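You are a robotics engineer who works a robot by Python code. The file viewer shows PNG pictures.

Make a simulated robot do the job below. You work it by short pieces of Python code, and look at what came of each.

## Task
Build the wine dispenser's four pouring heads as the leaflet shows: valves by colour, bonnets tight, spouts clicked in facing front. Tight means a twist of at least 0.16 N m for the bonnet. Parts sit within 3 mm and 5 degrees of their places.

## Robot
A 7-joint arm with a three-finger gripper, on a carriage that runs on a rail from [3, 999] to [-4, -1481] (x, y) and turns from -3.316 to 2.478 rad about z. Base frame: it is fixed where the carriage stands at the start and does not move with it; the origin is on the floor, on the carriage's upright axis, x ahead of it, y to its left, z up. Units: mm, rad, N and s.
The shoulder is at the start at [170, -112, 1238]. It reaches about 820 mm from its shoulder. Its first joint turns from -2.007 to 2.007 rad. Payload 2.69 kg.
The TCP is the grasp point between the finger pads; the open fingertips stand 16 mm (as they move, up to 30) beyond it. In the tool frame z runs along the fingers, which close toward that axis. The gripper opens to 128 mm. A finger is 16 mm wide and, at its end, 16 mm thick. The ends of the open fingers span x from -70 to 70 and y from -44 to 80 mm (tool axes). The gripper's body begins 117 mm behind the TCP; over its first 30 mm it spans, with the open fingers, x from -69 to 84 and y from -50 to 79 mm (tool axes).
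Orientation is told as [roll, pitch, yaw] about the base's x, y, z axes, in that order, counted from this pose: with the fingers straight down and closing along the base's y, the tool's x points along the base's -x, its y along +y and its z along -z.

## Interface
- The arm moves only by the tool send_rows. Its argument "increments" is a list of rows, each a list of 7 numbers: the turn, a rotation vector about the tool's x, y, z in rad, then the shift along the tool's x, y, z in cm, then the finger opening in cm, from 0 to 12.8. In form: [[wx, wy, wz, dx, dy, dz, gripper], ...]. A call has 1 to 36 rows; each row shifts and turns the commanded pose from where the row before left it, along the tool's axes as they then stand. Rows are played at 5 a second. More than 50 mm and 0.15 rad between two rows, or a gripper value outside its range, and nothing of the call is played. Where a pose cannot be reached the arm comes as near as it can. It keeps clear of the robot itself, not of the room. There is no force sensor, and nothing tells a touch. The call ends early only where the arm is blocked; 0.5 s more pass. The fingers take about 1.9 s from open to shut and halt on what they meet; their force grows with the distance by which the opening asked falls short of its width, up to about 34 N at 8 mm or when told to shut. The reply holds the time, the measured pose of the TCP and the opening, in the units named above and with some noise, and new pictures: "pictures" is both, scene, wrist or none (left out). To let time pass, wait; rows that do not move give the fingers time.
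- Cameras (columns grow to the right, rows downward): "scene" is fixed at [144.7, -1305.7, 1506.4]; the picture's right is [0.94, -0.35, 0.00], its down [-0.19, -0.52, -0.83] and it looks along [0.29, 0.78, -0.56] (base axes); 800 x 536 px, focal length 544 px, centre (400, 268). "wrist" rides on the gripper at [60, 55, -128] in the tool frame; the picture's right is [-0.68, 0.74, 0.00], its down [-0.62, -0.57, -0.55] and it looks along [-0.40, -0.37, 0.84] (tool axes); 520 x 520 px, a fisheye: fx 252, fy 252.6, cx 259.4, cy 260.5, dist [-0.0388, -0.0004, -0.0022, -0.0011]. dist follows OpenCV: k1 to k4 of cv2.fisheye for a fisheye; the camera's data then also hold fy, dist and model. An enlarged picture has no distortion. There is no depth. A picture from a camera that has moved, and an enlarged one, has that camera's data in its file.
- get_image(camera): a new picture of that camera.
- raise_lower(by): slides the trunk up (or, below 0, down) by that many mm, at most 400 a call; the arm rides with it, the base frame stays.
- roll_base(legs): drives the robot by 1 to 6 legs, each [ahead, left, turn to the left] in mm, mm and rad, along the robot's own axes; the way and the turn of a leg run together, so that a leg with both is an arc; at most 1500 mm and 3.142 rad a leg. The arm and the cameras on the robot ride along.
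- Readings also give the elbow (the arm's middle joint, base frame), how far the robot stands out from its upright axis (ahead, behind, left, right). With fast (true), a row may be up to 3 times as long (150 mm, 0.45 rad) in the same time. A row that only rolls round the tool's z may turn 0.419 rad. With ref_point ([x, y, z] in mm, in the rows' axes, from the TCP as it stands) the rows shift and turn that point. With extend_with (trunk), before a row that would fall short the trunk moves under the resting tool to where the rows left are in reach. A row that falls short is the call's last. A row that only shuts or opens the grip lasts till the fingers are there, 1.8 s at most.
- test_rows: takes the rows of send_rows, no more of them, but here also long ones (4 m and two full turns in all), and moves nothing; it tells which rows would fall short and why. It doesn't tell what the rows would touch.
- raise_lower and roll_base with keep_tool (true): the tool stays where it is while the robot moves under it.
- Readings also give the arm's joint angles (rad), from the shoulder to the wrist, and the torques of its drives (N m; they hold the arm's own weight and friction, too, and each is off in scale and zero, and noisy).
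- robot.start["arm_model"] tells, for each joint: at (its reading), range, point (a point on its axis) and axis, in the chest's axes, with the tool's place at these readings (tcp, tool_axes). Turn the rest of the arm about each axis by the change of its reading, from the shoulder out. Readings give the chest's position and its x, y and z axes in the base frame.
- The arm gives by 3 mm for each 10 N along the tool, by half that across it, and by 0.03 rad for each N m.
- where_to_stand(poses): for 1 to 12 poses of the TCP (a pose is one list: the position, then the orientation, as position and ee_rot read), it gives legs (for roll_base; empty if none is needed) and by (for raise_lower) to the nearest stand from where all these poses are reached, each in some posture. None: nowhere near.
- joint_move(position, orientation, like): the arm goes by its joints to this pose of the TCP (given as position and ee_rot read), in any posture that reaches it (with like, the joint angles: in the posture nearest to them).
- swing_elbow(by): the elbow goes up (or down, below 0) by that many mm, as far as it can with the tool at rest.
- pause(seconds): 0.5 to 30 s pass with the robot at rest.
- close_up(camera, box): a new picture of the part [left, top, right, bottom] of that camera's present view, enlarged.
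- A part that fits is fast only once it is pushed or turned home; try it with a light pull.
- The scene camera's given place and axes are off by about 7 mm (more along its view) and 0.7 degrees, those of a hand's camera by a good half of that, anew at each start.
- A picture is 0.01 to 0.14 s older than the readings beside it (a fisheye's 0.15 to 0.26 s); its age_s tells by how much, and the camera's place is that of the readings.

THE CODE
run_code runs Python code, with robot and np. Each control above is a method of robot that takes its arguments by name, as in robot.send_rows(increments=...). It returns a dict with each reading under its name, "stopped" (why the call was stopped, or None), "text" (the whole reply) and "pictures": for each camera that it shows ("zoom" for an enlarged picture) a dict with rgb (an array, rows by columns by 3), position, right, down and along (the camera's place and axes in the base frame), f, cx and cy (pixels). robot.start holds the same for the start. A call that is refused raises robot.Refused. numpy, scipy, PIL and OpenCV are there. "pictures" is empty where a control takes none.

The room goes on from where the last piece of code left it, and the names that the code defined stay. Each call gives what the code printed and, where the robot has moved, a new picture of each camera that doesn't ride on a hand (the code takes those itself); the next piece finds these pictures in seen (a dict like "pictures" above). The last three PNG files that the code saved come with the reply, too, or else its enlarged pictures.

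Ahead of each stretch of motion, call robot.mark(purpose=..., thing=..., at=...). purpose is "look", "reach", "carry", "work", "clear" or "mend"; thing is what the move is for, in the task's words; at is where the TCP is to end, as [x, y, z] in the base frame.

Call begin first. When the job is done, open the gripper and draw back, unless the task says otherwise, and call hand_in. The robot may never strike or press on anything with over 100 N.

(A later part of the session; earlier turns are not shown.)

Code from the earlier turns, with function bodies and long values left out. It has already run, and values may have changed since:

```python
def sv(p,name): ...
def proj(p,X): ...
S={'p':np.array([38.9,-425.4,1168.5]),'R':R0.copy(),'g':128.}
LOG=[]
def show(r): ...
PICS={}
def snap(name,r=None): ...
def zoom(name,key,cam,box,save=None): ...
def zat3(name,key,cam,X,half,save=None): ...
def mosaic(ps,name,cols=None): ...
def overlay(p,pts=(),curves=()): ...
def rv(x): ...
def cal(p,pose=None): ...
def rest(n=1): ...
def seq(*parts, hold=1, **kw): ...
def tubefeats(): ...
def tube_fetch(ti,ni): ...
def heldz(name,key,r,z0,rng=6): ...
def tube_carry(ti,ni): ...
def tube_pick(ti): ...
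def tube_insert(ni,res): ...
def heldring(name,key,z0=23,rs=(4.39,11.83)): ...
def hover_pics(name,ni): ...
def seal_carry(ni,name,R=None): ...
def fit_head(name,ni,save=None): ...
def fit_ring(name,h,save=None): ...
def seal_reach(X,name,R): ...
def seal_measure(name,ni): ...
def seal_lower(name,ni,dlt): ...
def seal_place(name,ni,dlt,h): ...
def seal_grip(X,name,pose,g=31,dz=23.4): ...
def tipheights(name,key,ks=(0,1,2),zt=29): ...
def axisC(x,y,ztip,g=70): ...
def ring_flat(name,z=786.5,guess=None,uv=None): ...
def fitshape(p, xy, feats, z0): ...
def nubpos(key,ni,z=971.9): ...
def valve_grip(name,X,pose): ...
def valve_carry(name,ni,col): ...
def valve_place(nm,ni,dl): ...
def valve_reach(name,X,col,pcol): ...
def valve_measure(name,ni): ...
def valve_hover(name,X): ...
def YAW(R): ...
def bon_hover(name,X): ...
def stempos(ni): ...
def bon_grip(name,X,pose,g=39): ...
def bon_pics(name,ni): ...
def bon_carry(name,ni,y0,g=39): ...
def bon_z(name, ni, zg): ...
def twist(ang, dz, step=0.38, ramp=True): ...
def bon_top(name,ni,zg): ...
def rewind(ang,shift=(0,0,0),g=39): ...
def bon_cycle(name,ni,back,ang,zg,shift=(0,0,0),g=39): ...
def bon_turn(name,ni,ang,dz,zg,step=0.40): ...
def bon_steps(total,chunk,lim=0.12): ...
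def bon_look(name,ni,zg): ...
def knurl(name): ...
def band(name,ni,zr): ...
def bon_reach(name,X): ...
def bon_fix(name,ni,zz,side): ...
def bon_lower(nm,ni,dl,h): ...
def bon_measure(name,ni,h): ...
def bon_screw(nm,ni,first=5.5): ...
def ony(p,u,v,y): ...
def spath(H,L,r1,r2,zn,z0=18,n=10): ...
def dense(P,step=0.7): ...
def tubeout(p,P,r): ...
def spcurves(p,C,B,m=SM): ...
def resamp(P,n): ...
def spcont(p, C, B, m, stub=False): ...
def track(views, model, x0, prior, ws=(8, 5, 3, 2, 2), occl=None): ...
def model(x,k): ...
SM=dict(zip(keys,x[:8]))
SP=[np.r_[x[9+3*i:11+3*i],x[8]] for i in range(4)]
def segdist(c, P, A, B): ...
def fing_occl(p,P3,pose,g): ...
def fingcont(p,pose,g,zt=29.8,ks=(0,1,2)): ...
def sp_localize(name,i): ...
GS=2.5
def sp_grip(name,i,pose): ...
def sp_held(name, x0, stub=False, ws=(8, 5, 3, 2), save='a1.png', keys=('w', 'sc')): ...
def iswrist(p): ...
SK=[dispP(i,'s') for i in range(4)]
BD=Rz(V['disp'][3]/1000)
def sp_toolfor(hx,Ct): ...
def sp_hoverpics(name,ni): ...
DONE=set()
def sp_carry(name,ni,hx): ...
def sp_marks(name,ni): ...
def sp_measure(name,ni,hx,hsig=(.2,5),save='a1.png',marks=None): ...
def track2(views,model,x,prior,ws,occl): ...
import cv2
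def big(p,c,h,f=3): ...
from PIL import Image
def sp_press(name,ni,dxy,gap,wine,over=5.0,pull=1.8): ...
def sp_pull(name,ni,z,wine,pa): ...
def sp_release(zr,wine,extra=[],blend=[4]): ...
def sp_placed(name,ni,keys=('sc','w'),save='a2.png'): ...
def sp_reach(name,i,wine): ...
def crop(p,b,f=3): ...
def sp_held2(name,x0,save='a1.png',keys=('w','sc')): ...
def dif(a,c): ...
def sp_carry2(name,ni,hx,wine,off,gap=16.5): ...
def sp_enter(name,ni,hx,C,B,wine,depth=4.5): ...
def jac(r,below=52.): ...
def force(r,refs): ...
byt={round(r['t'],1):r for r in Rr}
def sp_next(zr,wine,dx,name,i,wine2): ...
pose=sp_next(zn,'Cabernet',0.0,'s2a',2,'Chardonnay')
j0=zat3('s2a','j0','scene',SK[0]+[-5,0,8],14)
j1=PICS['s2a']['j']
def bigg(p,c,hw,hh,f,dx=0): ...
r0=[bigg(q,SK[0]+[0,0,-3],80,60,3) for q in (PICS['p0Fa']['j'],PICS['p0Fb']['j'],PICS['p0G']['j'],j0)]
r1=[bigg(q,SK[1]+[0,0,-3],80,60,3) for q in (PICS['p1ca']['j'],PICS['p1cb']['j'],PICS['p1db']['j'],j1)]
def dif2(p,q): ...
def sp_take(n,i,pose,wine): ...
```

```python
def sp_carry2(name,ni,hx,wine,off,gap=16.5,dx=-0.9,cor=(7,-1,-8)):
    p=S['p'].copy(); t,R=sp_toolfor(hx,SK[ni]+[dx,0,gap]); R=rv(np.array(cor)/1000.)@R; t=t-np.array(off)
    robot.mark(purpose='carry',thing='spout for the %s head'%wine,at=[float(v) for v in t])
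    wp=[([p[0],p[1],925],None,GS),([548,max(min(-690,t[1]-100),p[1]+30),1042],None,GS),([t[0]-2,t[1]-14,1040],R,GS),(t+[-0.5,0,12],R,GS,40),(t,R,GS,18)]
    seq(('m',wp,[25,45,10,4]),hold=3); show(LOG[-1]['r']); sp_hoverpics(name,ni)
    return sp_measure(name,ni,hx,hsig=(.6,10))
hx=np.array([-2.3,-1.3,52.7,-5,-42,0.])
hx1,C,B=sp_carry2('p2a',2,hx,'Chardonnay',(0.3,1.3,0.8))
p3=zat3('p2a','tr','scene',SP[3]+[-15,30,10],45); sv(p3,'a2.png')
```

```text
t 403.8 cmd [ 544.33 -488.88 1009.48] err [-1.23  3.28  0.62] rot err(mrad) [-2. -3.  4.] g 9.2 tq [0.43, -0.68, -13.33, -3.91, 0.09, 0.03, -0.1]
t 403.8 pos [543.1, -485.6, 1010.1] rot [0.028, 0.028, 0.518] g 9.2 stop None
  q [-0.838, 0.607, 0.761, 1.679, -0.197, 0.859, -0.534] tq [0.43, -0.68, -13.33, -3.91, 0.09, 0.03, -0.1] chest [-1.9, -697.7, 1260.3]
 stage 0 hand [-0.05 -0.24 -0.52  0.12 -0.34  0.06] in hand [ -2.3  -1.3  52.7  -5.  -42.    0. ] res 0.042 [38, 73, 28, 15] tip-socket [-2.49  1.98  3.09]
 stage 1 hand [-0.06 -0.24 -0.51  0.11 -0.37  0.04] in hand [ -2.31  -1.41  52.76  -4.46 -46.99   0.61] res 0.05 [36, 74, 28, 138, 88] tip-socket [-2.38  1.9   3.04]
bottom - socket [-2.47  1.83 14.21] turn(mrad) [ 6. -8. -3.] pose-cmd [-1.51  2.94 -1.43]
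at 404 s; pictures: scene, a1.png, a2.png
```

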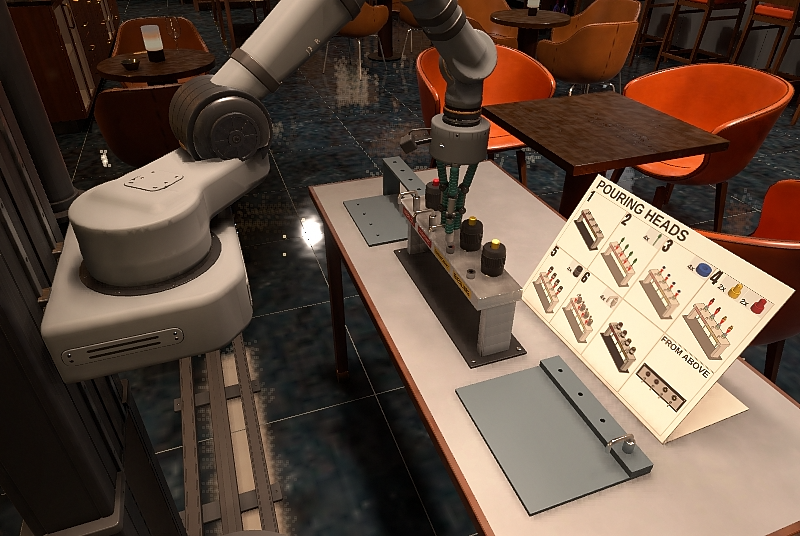

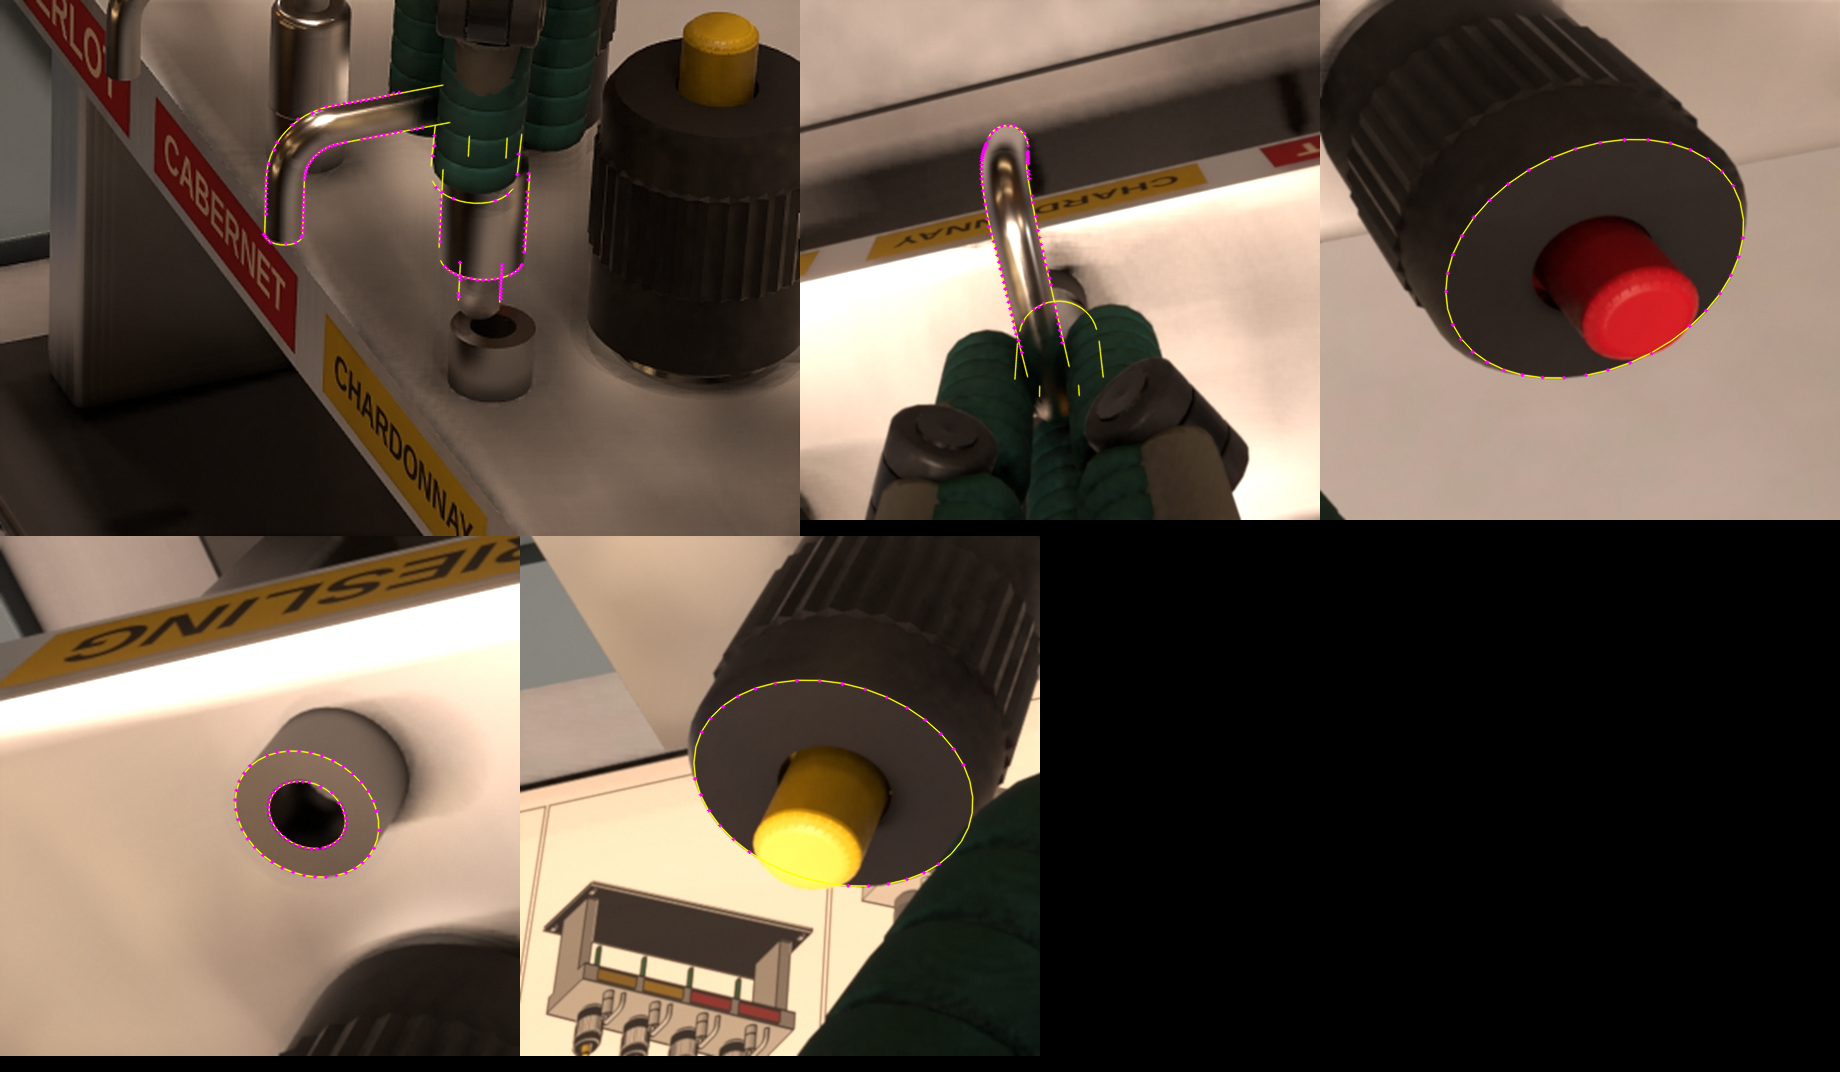

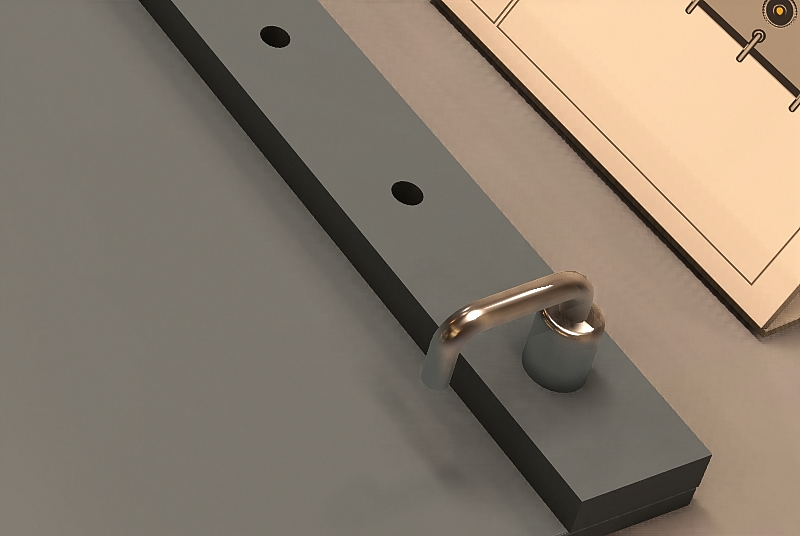

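```python
hx,C,B,e0,e1=sp_enter('p2b',2,hx1,C,B,'Chardonnay'); g=C-SK[2]; print(e0,e1,g)
ref2=[LOG[-1]['r'],LOG[-2]['r']]
if g[2]<8.2 and np.linalg.norm(g[:2])<1.1:
    zn,zr,pa=sp_press('p2c',2,(0.1-g[0]*0.7,-g[1]*0.7),g[2],'Chardonnay',over=5.5); print(zn,zr,*force(LOG[-1]['r'],ref2))
    sp_pull('p2c',2,zn+2.2,'Chardonnay',pa); print(*force(LOG[-1]['r'],ref2))
```

```text
t 404.7 cmd [ 546.81 -490.78 1001.93] err [-3.21  2.48  0.57] rot err(mrad) [-1. -4.  3.] g 9.2 tq [0.96, -0.16, -13.51, -3.59, -0.17, 0.07, -0.13]
t 404.7 pos [543.6, -488.3, 1002.5] rot [0.028, 0.027, 0.517] g 9.2 stop None
  q [-0.833, 0.609, 0.778, 1.676, -0.188, 0.84, -0.539] tq [0.96, -0.16, -13.51, -3.59, -0.17, 0.07, -0.13] chest [-2.1, -697.5, 1260.3]
 stage 0 hand [ 1.15  0.01 -1.18  0.45 -0.59  0.7 ] in hand [ -2.31  -1.41  52.76  -4.46 -46.99   0.61] res 0.048 [35, 74, 30, 16] tip-socket [ 0.35 -0.56 -3.55]
 stage 1 hand [ 1.14  0.   -1.19  0.54 -0.61  0.79] in hand [ -2.07  -1.03  53.19   3.79 -39.84  -2.47] res 0.056 [36, 72, 30, 128, 94] tip-socket [-0.16 -0.25 -3.96]
bottom - socket [-0.18 -0.43  7.21] turn(mrad) [17. -2. -5.] pose-cmd [-1.32  2.22 -0.48]
0.6234483484201974 0.5656953877850128 [-0.18 -0.43  7.21]
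t 405.6 cmd [ 547.04 -490.47  989.23] err [-0.94  3.17  4.97] rot err(mrad) [-0. -5.  2.] g 9.2 tq [1.28, 1.3, -9.83, -1.42, -0.56, -0.25, -0.08]
t 405.6 pos [546.1, -487.3, 994.2] rot [0.028, 0.025, 0.516] g 9.2 stop None
  q [-0.833, 0.607, 0.799, 1.672, -0.182, 0.815, -0.529] tq [1.28, 1.3, -9.83, -1.42, -0.56, -0.25, -0.08] chest [-2.4, -697.1, 1261.2]
994.7274527337897 994.2 [ 0.4 -2.3 -9.9] [0.3 0.3 0.9] [-0.63  0.79 -0.38  0.62  0.02 -0.11  0.03]
t 406.7 cmd [ 547.04 -490.47  996.93] err [-0.84  1.37  0.87] rot err(mrad) [-0. -3.  5.] g 9.2 tq [1.05, 0.26, -12.92, -2.91, -0.21, 0.16, -0.08]
t 406.7 pos [546.2, -489.1, 997.8] rot [0.029, 0.027, 0.519] g 9.2 stop None
  q [-0.831, 0.607, 0.789, 1.679, -0.182, 0.824, -0.536] tq [1.05, 0.26, -12.92, -2.91, -0.21, 0.16, -0.08] chest [-1.9, -697.8, 1259.1]
[-0.6 -1.1 -1. ] [0.3 0.3 0.9] [-0.06  0.32 -0.16  0.28  0.04 -0.04  0.03]
at 407 s; pictures: scene, a2.png, a1.png
```

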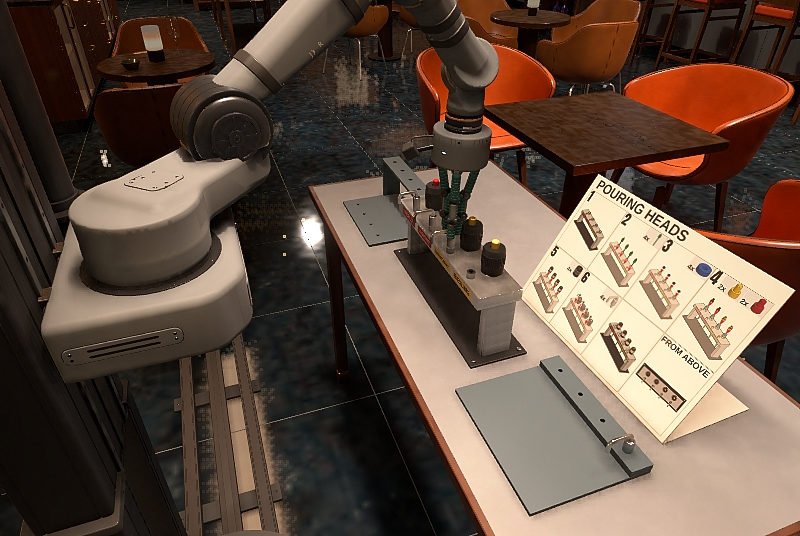

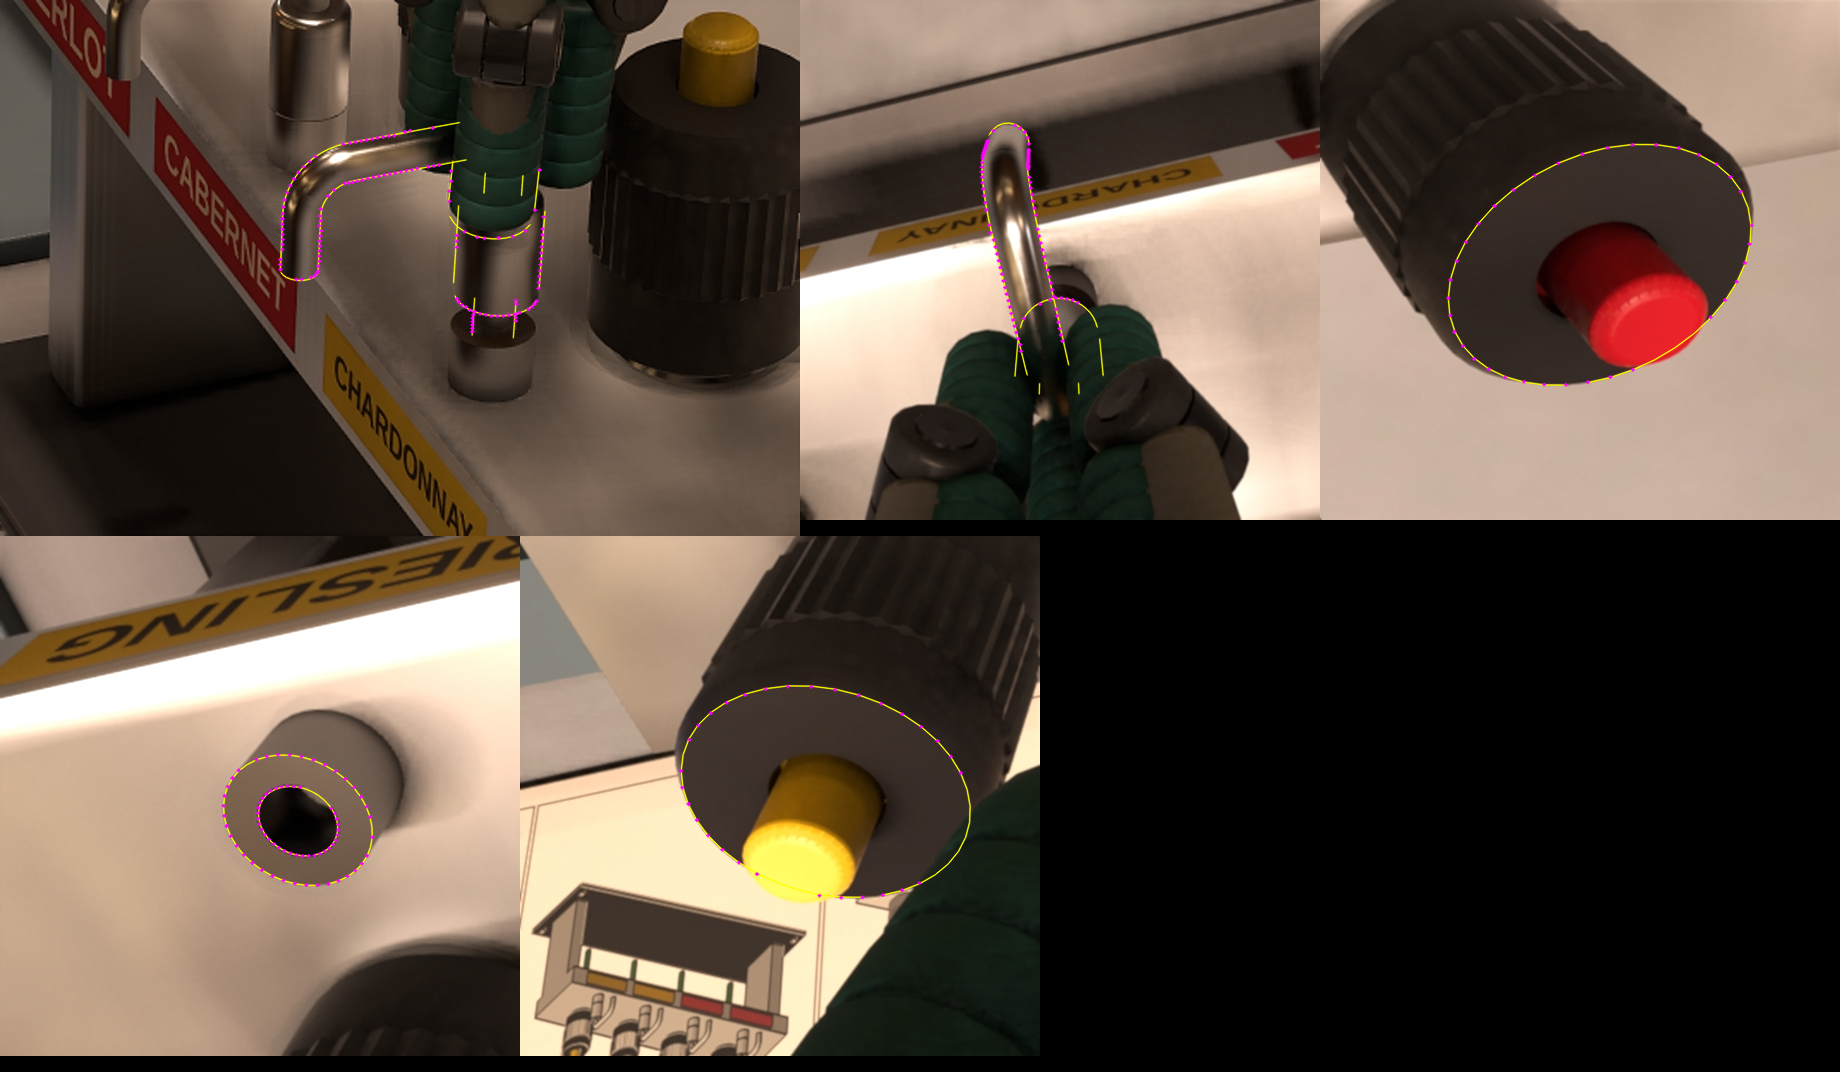

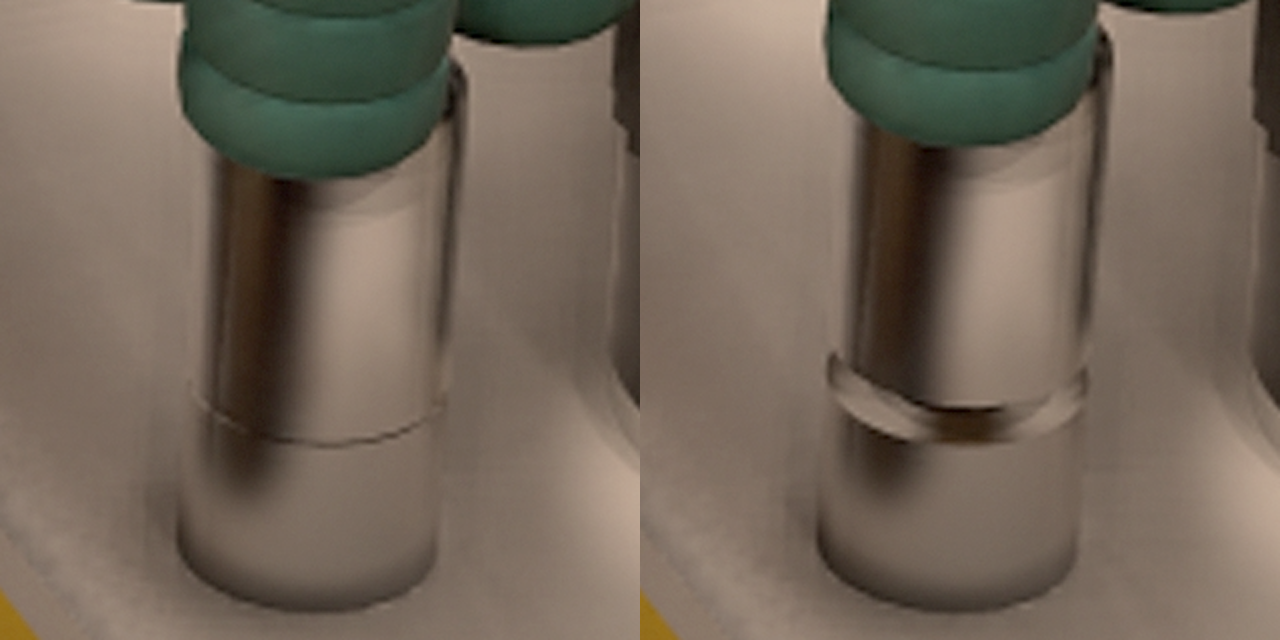

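```python
def fit_sc(p,ni,x0=None,yaw=(0,8),held=False):
    v=cal(p); x00=np.r_[0,0,0,0,0,yaw[0]].astype(float) if x0 is None else np.array(x0,float)
    def model(dx,k):
        x=x00+dx; return spcont(v,SK[ni]+x[:3],BD@rv(x[3:6]/1000),SM)
    def occ(pp,P3,k,dx):
        if not held: return np.zeros(len(P3),bool)
        L=P3-SK[ni]; return (L[:,2]>11)&(L[:,0]>-16)
    dx,es,med=track2([v],model,np.zeros(6),np.r_[.3,.2,.4,30,8,yaw[1]][[0,1,2,4,3,5]],(9,6,4,3),occ)
    return (x00+dx).round(2),round(med,3),len(es[0]),overlay(v,[es[0]],[proj(v,c) for c in model(dx,0)])
ims=[]
for nm,key,ni,h in [('p0s','j',0,1),('p0t','j',0,1),('p0u','j',0,1),('p0y','j',0,1),('p0z','j',0,1),('p0A','j',0,1),('p0B','j',0,1),('p0C','j',0,1),('p0Fa','j',0,1),('p0Fb','j',0,1),('p0G','j',0,1),('p0G','j',0,0),('p1ca','j',1,1),('p1cb','j',1,1),('p1db','j',1,1),('s2a','j',1,1),('s2a','j',1,0),('p2ca','j',2,1)]:
    x,med,n,im=fit_sc(PICS[nm][key],ni,held=h,yaw=(0,3)); print(nm,h,x,med,n); ims.append(im)
mosaic([ims[9],ims[11],ims[14],ims[17]],'a1.png',2)
```

```text
p0s 1 [ 0.12  0.   -0.07  8.02  6.21  1.63] 0.078 101
p0t 1 [ 0.1  -0.   -0.07  8.4   5.73  1.22] 0.071 93
p0u 1 [ 0.11  0.   -0.12  9.93 16.44  2.5 ] 0.085 105
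p0y 1 [ 0.03  0.01 -0.09  7.07 16.32  0.54] 0.071 99
p0z 1 [ 0.07  0.   -0.07  7.32 14.74  0.51] 0.081 101
p0A 1 [-0.12 -0.   -0.33  4.06 24.29  1.02] 0.088 97
p0B 1 [-0.01  0.01 -0.12  8.18 19.33  0.91] 0.084 96
p0C 1 [ 0.05  0.   -0.08  6.98 16.81  0.55] 0.098 98
p0Fa 1 [ 0.05  0.   -0.08  7.12 16.55  0.62] 0.084 98
p0Fb 1 [-0.12 -0.01 -0.37  2.75 25.43  0.88] 0.102 98
p0G 1 [ 0.07 -0.03 -0.26  9.3  -5.36  0.01] 0.105 101
p0G 0 [ 0.08 -0.01 -0.23  6.64 -7.94  1.38] 0.086 131
p1ca 1 [-0.33  0.06 -0.1   4.46 -1.14 -1.15] 0.071 113
p1cb 1 [-0.12  0.02 -0.09  5.87 15.64 -1.2 ] 0.061 111
p1db 1 [-0.11  0.03 -0.08  6.06 15.72 -0.89] 0.059 113
s2a 1 [-0.14  0.02 -0.15  4.37 20.17 -0.38] 0.07 109
s2a 0 [-0.17  0.07 -0.15  1.83 18.09  2.03] 0.075 141
p2ca 1 [-0.29  0.09  0.    6.6  14.17 -0.16] 0.064 104
at 407 s; pictures: a1.png
```

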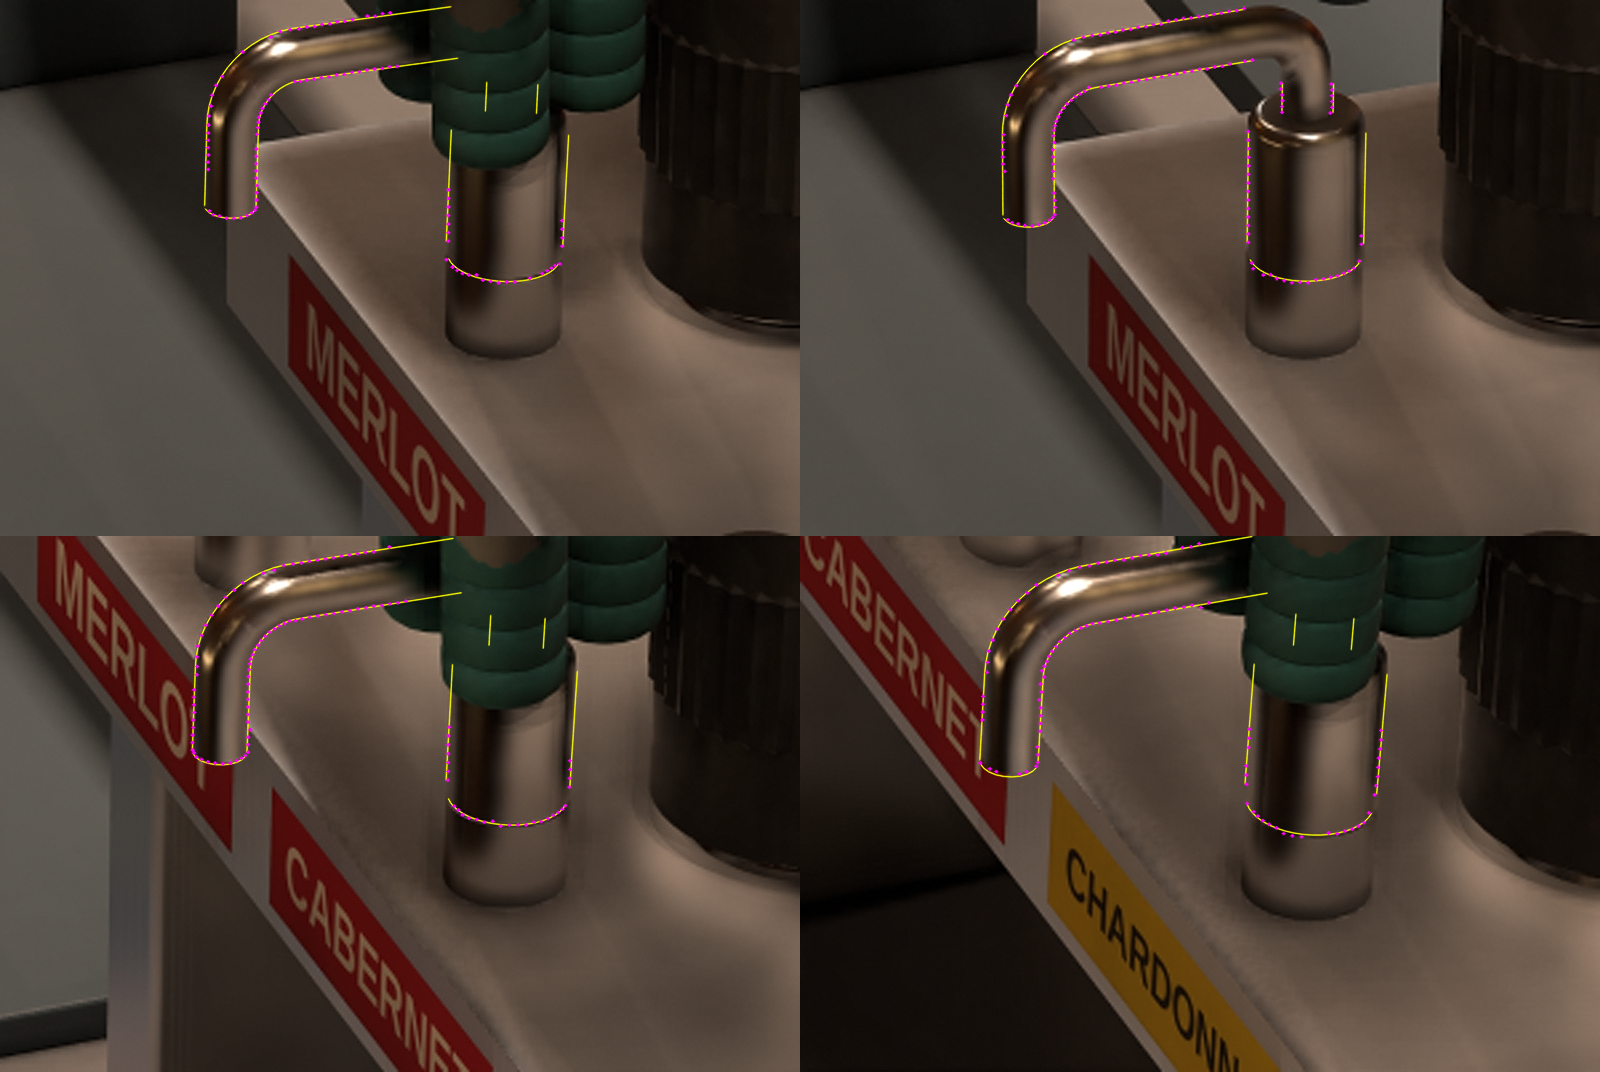

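```python
w=np.array([-0.006,0.014,0.003]); R1=rv(w)@S['R']; t=S['p']+np.cross(w,[0,0,53.])+[0,0,10.8]
robot.mark(purpose='mend',thing='lift the Chardonnay spout clear to press it home again',at=[float(v) for v in t])
seq(('m',[(t,R1,GS,20)],1),hold=3); show(LOG[-1]['r'])
sp_hoverpics('p2d',2); hx1,C,B=sp_measure('p2d',2,np.array([-2.25,-1.3,52.9,-2,-45,0.]),hsig=(.5,8))
```

```text
t 407.8 cmd [ 547.78 -490.16 1007.73] err [-2.08  1.36 -0.33] rot err(mrad) [ 1. -6.  3.] g 9.2 tq [-0.16, -0.37, -13.33, -3.81, 0.18, -0.04, -0.11]
t 407.8 pos [545.7, -488.8, 1007.4] rot [0.03, 0.039, 0.52] g 9.2 stop None
  q [-0.817, 0.586, 0.773, 1.655, -0.208, 0.885, -0.538] tq [-0.16, -0.37, -13.33, -3.81, 0.18, -0.04, -0.11] chest [-2.1, -698.2, 1259.1]
 stage 0 hand [ 0.73  0.2  -0.16  0.25 -0.19 -0.57] in hand [ -2.25  -1.3   52.9   -2.   -45.     0.  ] res 0.04 [39, 75, 28, 19] tip-socket [ 0.14 -1.37  2.01]
 stage 1 hand [ 0.71  0.21 -0.15  0.23 -0.37 -0.62] in hand [ -2.03  -1.14  52.6    3.45 -49.37  -4.08] res 0.048 [36, 75, 27, 75, 93] tip-socket [-0.08 -1.28  2.34]
bottom - socket [-0.08 -1.39 13.51] turn(mrad) [ 9.  0. -7.] pose-cmd [-1.61  1.13 -0.56]
at 408 s; pictures: scene, a1.png
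```

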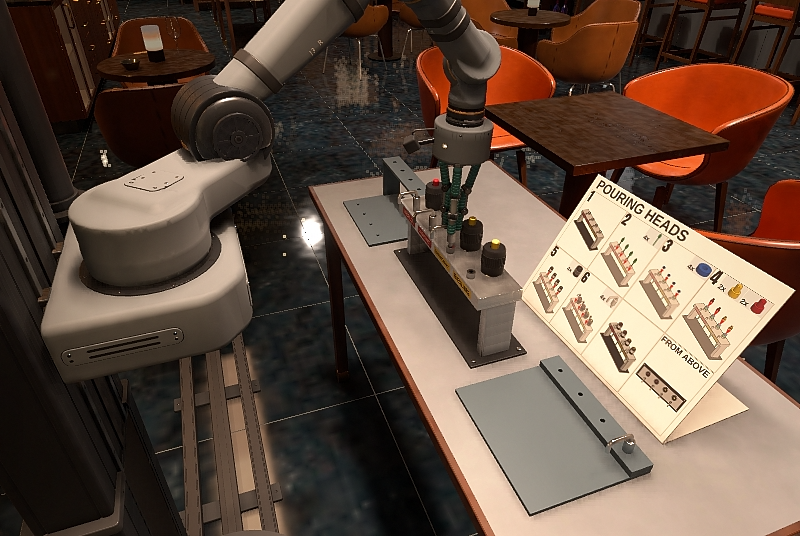

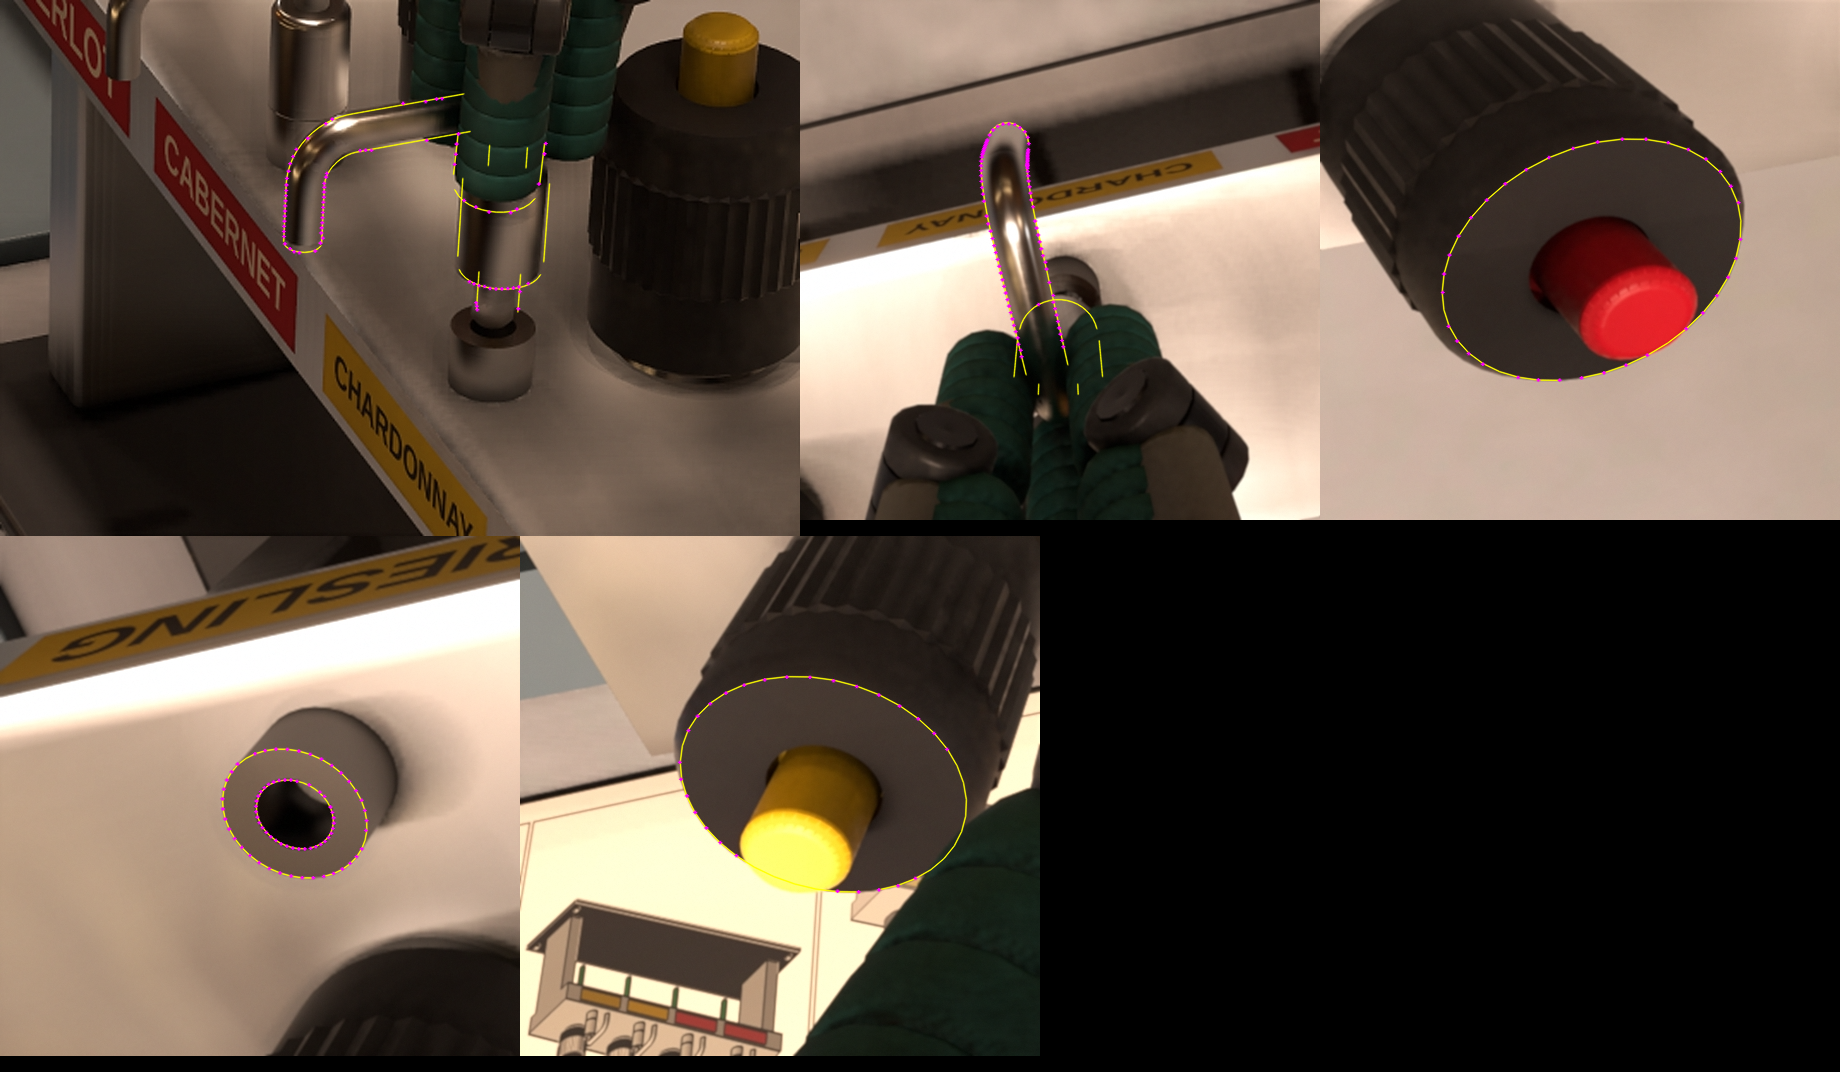

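```python
def sp_press(name,ni,dxy,gap,wine,over=7.5):
    p=S['p'].copy(); zn=p[2]-gap; q=p+[dxy[0],dxy[1],0]; t=np.r_[q[:2],zn-over]
    robot.mark(purpose='work',thing='press the %s spout home until it clicks'%wine,at=[float(v) for v in t])
    seq(('m',[(q+[0,0,-min(2,max(gap-12,0.5))],None,GS,8),(t,None,GS,14)],1),hold=4); r=LOG[-1]['r']; show(r)
    snap(name+'a'); pa=zat3(name+'a','j','scene',SK[ni]+[-5,0,8],14*(1+.1*ni))
    return zn,r['position'][2],pa
hx,C,B,e0,e1=sp_enter('p2e',2,hx1,C+[0.3,0,0],B,'Chardonnay'); g=C-SK[2]; print(e0,e1,g)
ref2=[LOG[-1]['r'],LOG[-2]['r'],byt.get(403.8,LOG[-2]['r'])]
if g[2]<8.2 and np.linalg.norm(g[:2])<1.1:
    zn,zr,pa=sp_press('p2f',2,(-g[0]*0.7,-g[1]*0.7),g[2],'Chardonnay'); print(zn,zr,*force(LOG[-1]['r'],ref2))
    print(fit_sc(pa,2,held=1,yaw=(0,3))[:3])
    sp_pull('p2f',2,zn+1.6,'Chardonnay',pa); print(*force(LOG[-1]['r'],ref2)); print(fit_sc(PICS['p2fb']['j'],2,held=1,yaw=(0,3))[:3])
```

```text
t 408.7 cmd [ 547.66 -488.88 1000.89] err [-0.16  1.38  0.21] rot err(mrad) [ 1. -6.  3.] g 9.2 tq [-0.42, -0.34, -13.85, -3.3, 0.21, -0.05, -0.12]
t 408.7 pos [547.5, -487.5, 1001.1] rot [0.03, 0.039, 0.52] g 9.2 stop None
  q [-0.82, 0.586, 0.791, 1.653, -0.202, 0.867, -0.531] tq [-0.42, -0.34, -13.85, -3.3, 0.21, -0.05, -0.12] chest [-2.2, -698.2, 1259.1]
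 stage 0 hand [ 0.19 -0.53 -0.73 -0.04 -0.14 -0.27] in hand [ -2.03  -1.14  52.6    3.45 -49.37  -4.08] res 0.041 [38, 73, 32, 16] tip-socket [ 0.81  0.17 -4.51]
 stage 1 hand [ 0.16 -0.52 -0.7   0.05 -0.16 -0.22] in hand [ -1.91  -0.89  52.5    4.85 -42.    -0.92] res 0.051 [34, 74, 32, 83, 94] tip-socket [ 0.48  0.36 -4.37]
bottom - socket [0.55 0.24 6.8 ] turn(mrad) [11.  7. -4.] pose-cmd [-0.68  1.33 -0.54]
-0.32745273378975526 0.21121873655067702 [0.55 0.24 6.8 ]
t 410.0 cmd [ 547.27 -489.04  986.59] err [-0.07  1.04  7.91] rot err(mrad) [  0. -10.   1.] g 9.2 tq [0.1, -0.54, -7.55, -1.04, 0.08, -0.4, -0.12]
t 410.0 pos [547.2, -488.0, 994.5] rot [0.028, 0.036, 0.518] g 9.2 stop None
  q [-0.82, 0.586, 0.812, 1.651, -0.195, 0.841, -0.524] tq [0.1, -0.54, -7.55, -1.04, 0.08, -0.4, -0.12] chest [-3.6, -698.5, 1259.0]
994.08679513721 994.5 [  0.5  -0.2 -15.9] [0.3 0.3 0.9] [ 0.16 -0.29 -0.16  0.26 -0.   -0.03 -0.01]
(array([-0.24,  0.08, -0.  ,  7.  , 12.29,  0.52]), np.float64(0.082), 98)
t 411.1 cmd [ 547.27 -489.04  995.69] err [ 0.03  1.04 -1.09] rot err(mrad) [-1. -7.  2.] g 9.2 tq [1.1, 0.19, -15.27, -3.94, -0.11, 0.12, -0.13]
t 411.1 pos [547.3, -488.0, 994.6] rot [0.028, 0.039, 0.519] g 9.2 stop None
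  q [-0.822, 0.59, 0.803, 1.662, -0.194, 0.838, -0.525] tq [1.1, 0.19, -15.27, -3.94, -0.11, 0.12, -0.13] chest [-1.8, -698.1, 1259.4]
[-0.4 -1.9  5. ] [0.3 0.3 0.9] [ 0.5  -0.13 -0.05  0.12  0.07  0.   -0.02]
(array([-0.38,  0.1 , -0.09,  9.8 , 19.27,  1.35]), np.float64(0.096), 102)
at 411 s; pictures: scene, a2.png, a1.png
```

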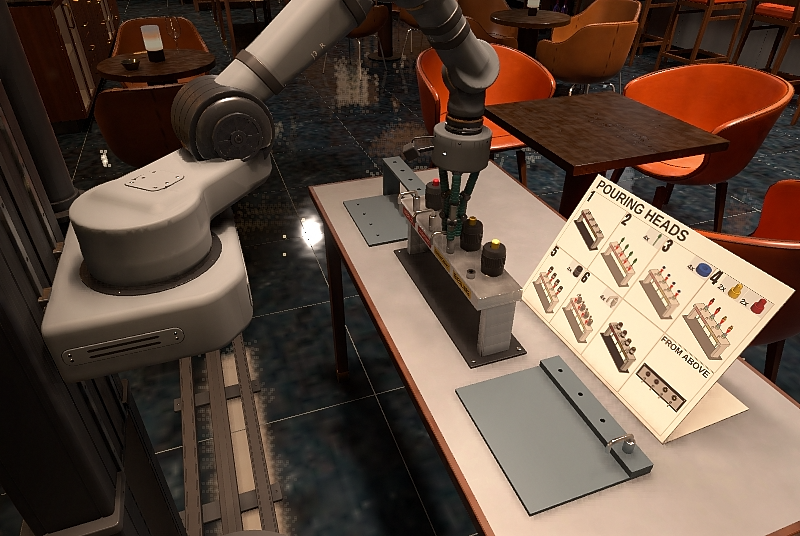

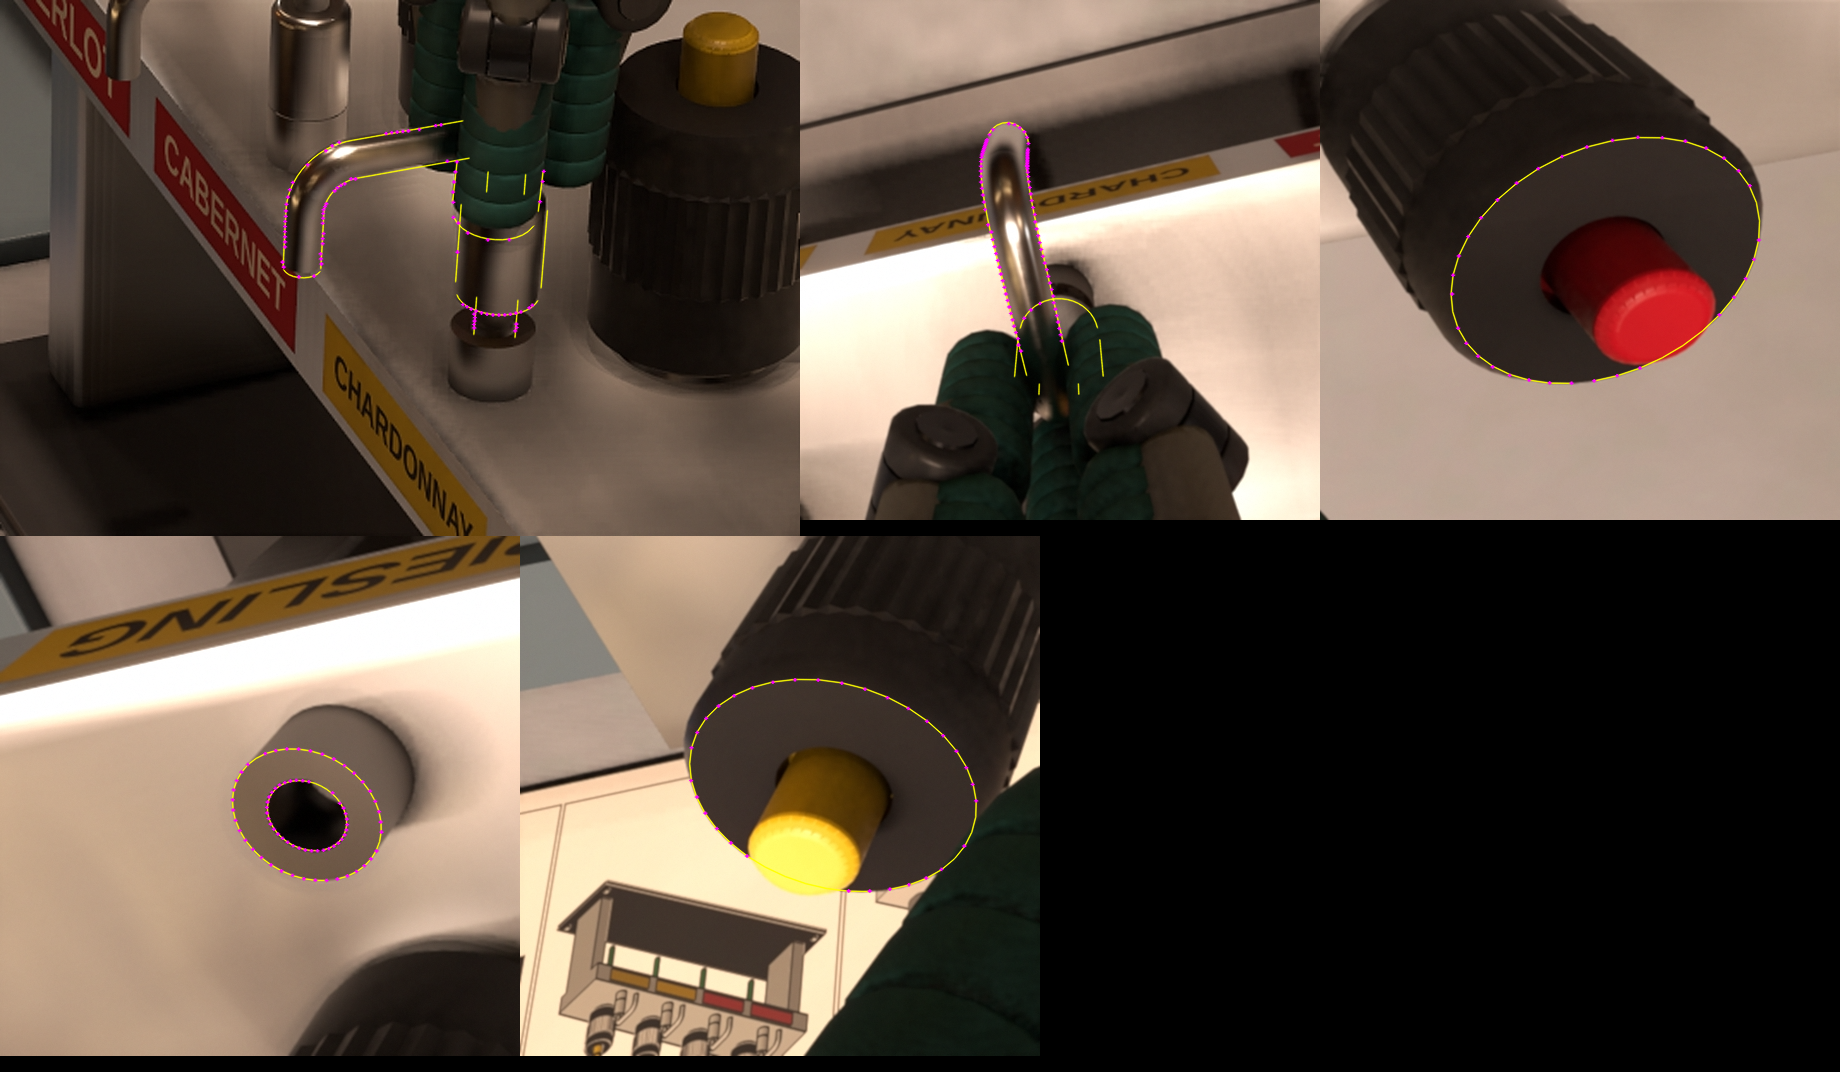

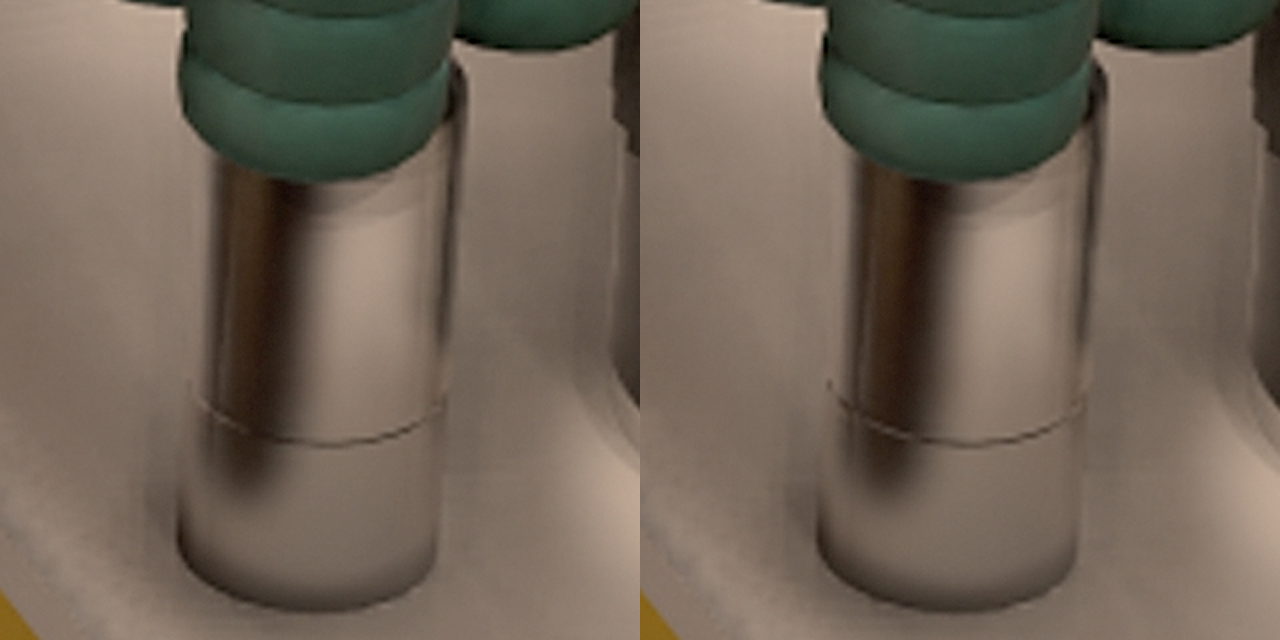

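```python
def sp_letgo(z,wine,dxy,g=15.5,rise=30):
    p=S['p'].copy(); q=np.r_[p[:2]+np.array(dxy),z]; top=q+[0.4,0,rise]
    robot.mark(purpose='clear',thing='%s spout'%wine,at=[float(v) for v in top])
    seq(('m',[(q,None,GS,15)],1),('w',1),('g',g),('w',1),('m',[(top,None,g,45)],4),hold=0)
sp_letgo(992.6,'Chardonnay',(-0.6,0.4)); DONE.add(2)
pose=sp_reach('s3a',3,'Riesling')
pb=zat3('s3a','j','scene',SK[2]+[-5,0,8],14*1.2); pw=zat3('s3a','all','scene',SK[1]+[-10,-20,22],50)
print(fit_sc(pb,2,held=1,yaw=(0,3))[:3],fit_sc(pb,2,held=0,yaw=(0,3))[:3])
mosaic([pb,pw],'a2.png')
```

```text
t 413.2 cmd [ 547.07 -488.64 1022.6 ] err [-0.67 -1.06  0.1 ] rot err(mrad) [-6. -3.  1.] g 15.0 tq [-0.23, -0.83, -13.28, -4.13, 0.05, 0.03, -0.06]
t 416.7 cmd [ 655.96 -913.27  880.  ] err [-0.56  0.37  4.9 ] rot err(mrad) [-1. -5.  2.] g 22.2 tq [-0.02, -0.09, -16.36, -3.99, 0.19, -0.15, -0.13]
t 416.7 pos [655.4, -912.9, 884.9] rot [-0.003, -0.004, 0.526] g 22.2 stop None
  q [-0.007, 0.463, 1.353, 0.922, -0.267, 1.005, -1.251] tq [-0.02, -0.09, -16.36, -3.99, 0.19, -0.15, -0.13] chest [-1.8, -697.6, 1260.1]
loc [ 2.87 -0.46 -1.72  5.87 27.86  0.34] 0.09576995420927946 [70, 45] pose-cmd [1.79 0.65 1.98] [ 4.3 23.7  3.1]
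(array([-0.28,  0.04, -0.22,  3.5 , 22.84, -0.98]), np.float64(0.078), 109) (array([-0.27,  0.07, -0.2 , -0.9 , 18.07,  1.78]), np.float64(0.096), 138)
at 417 s; pictures: scene, a1.png, a2.png
```

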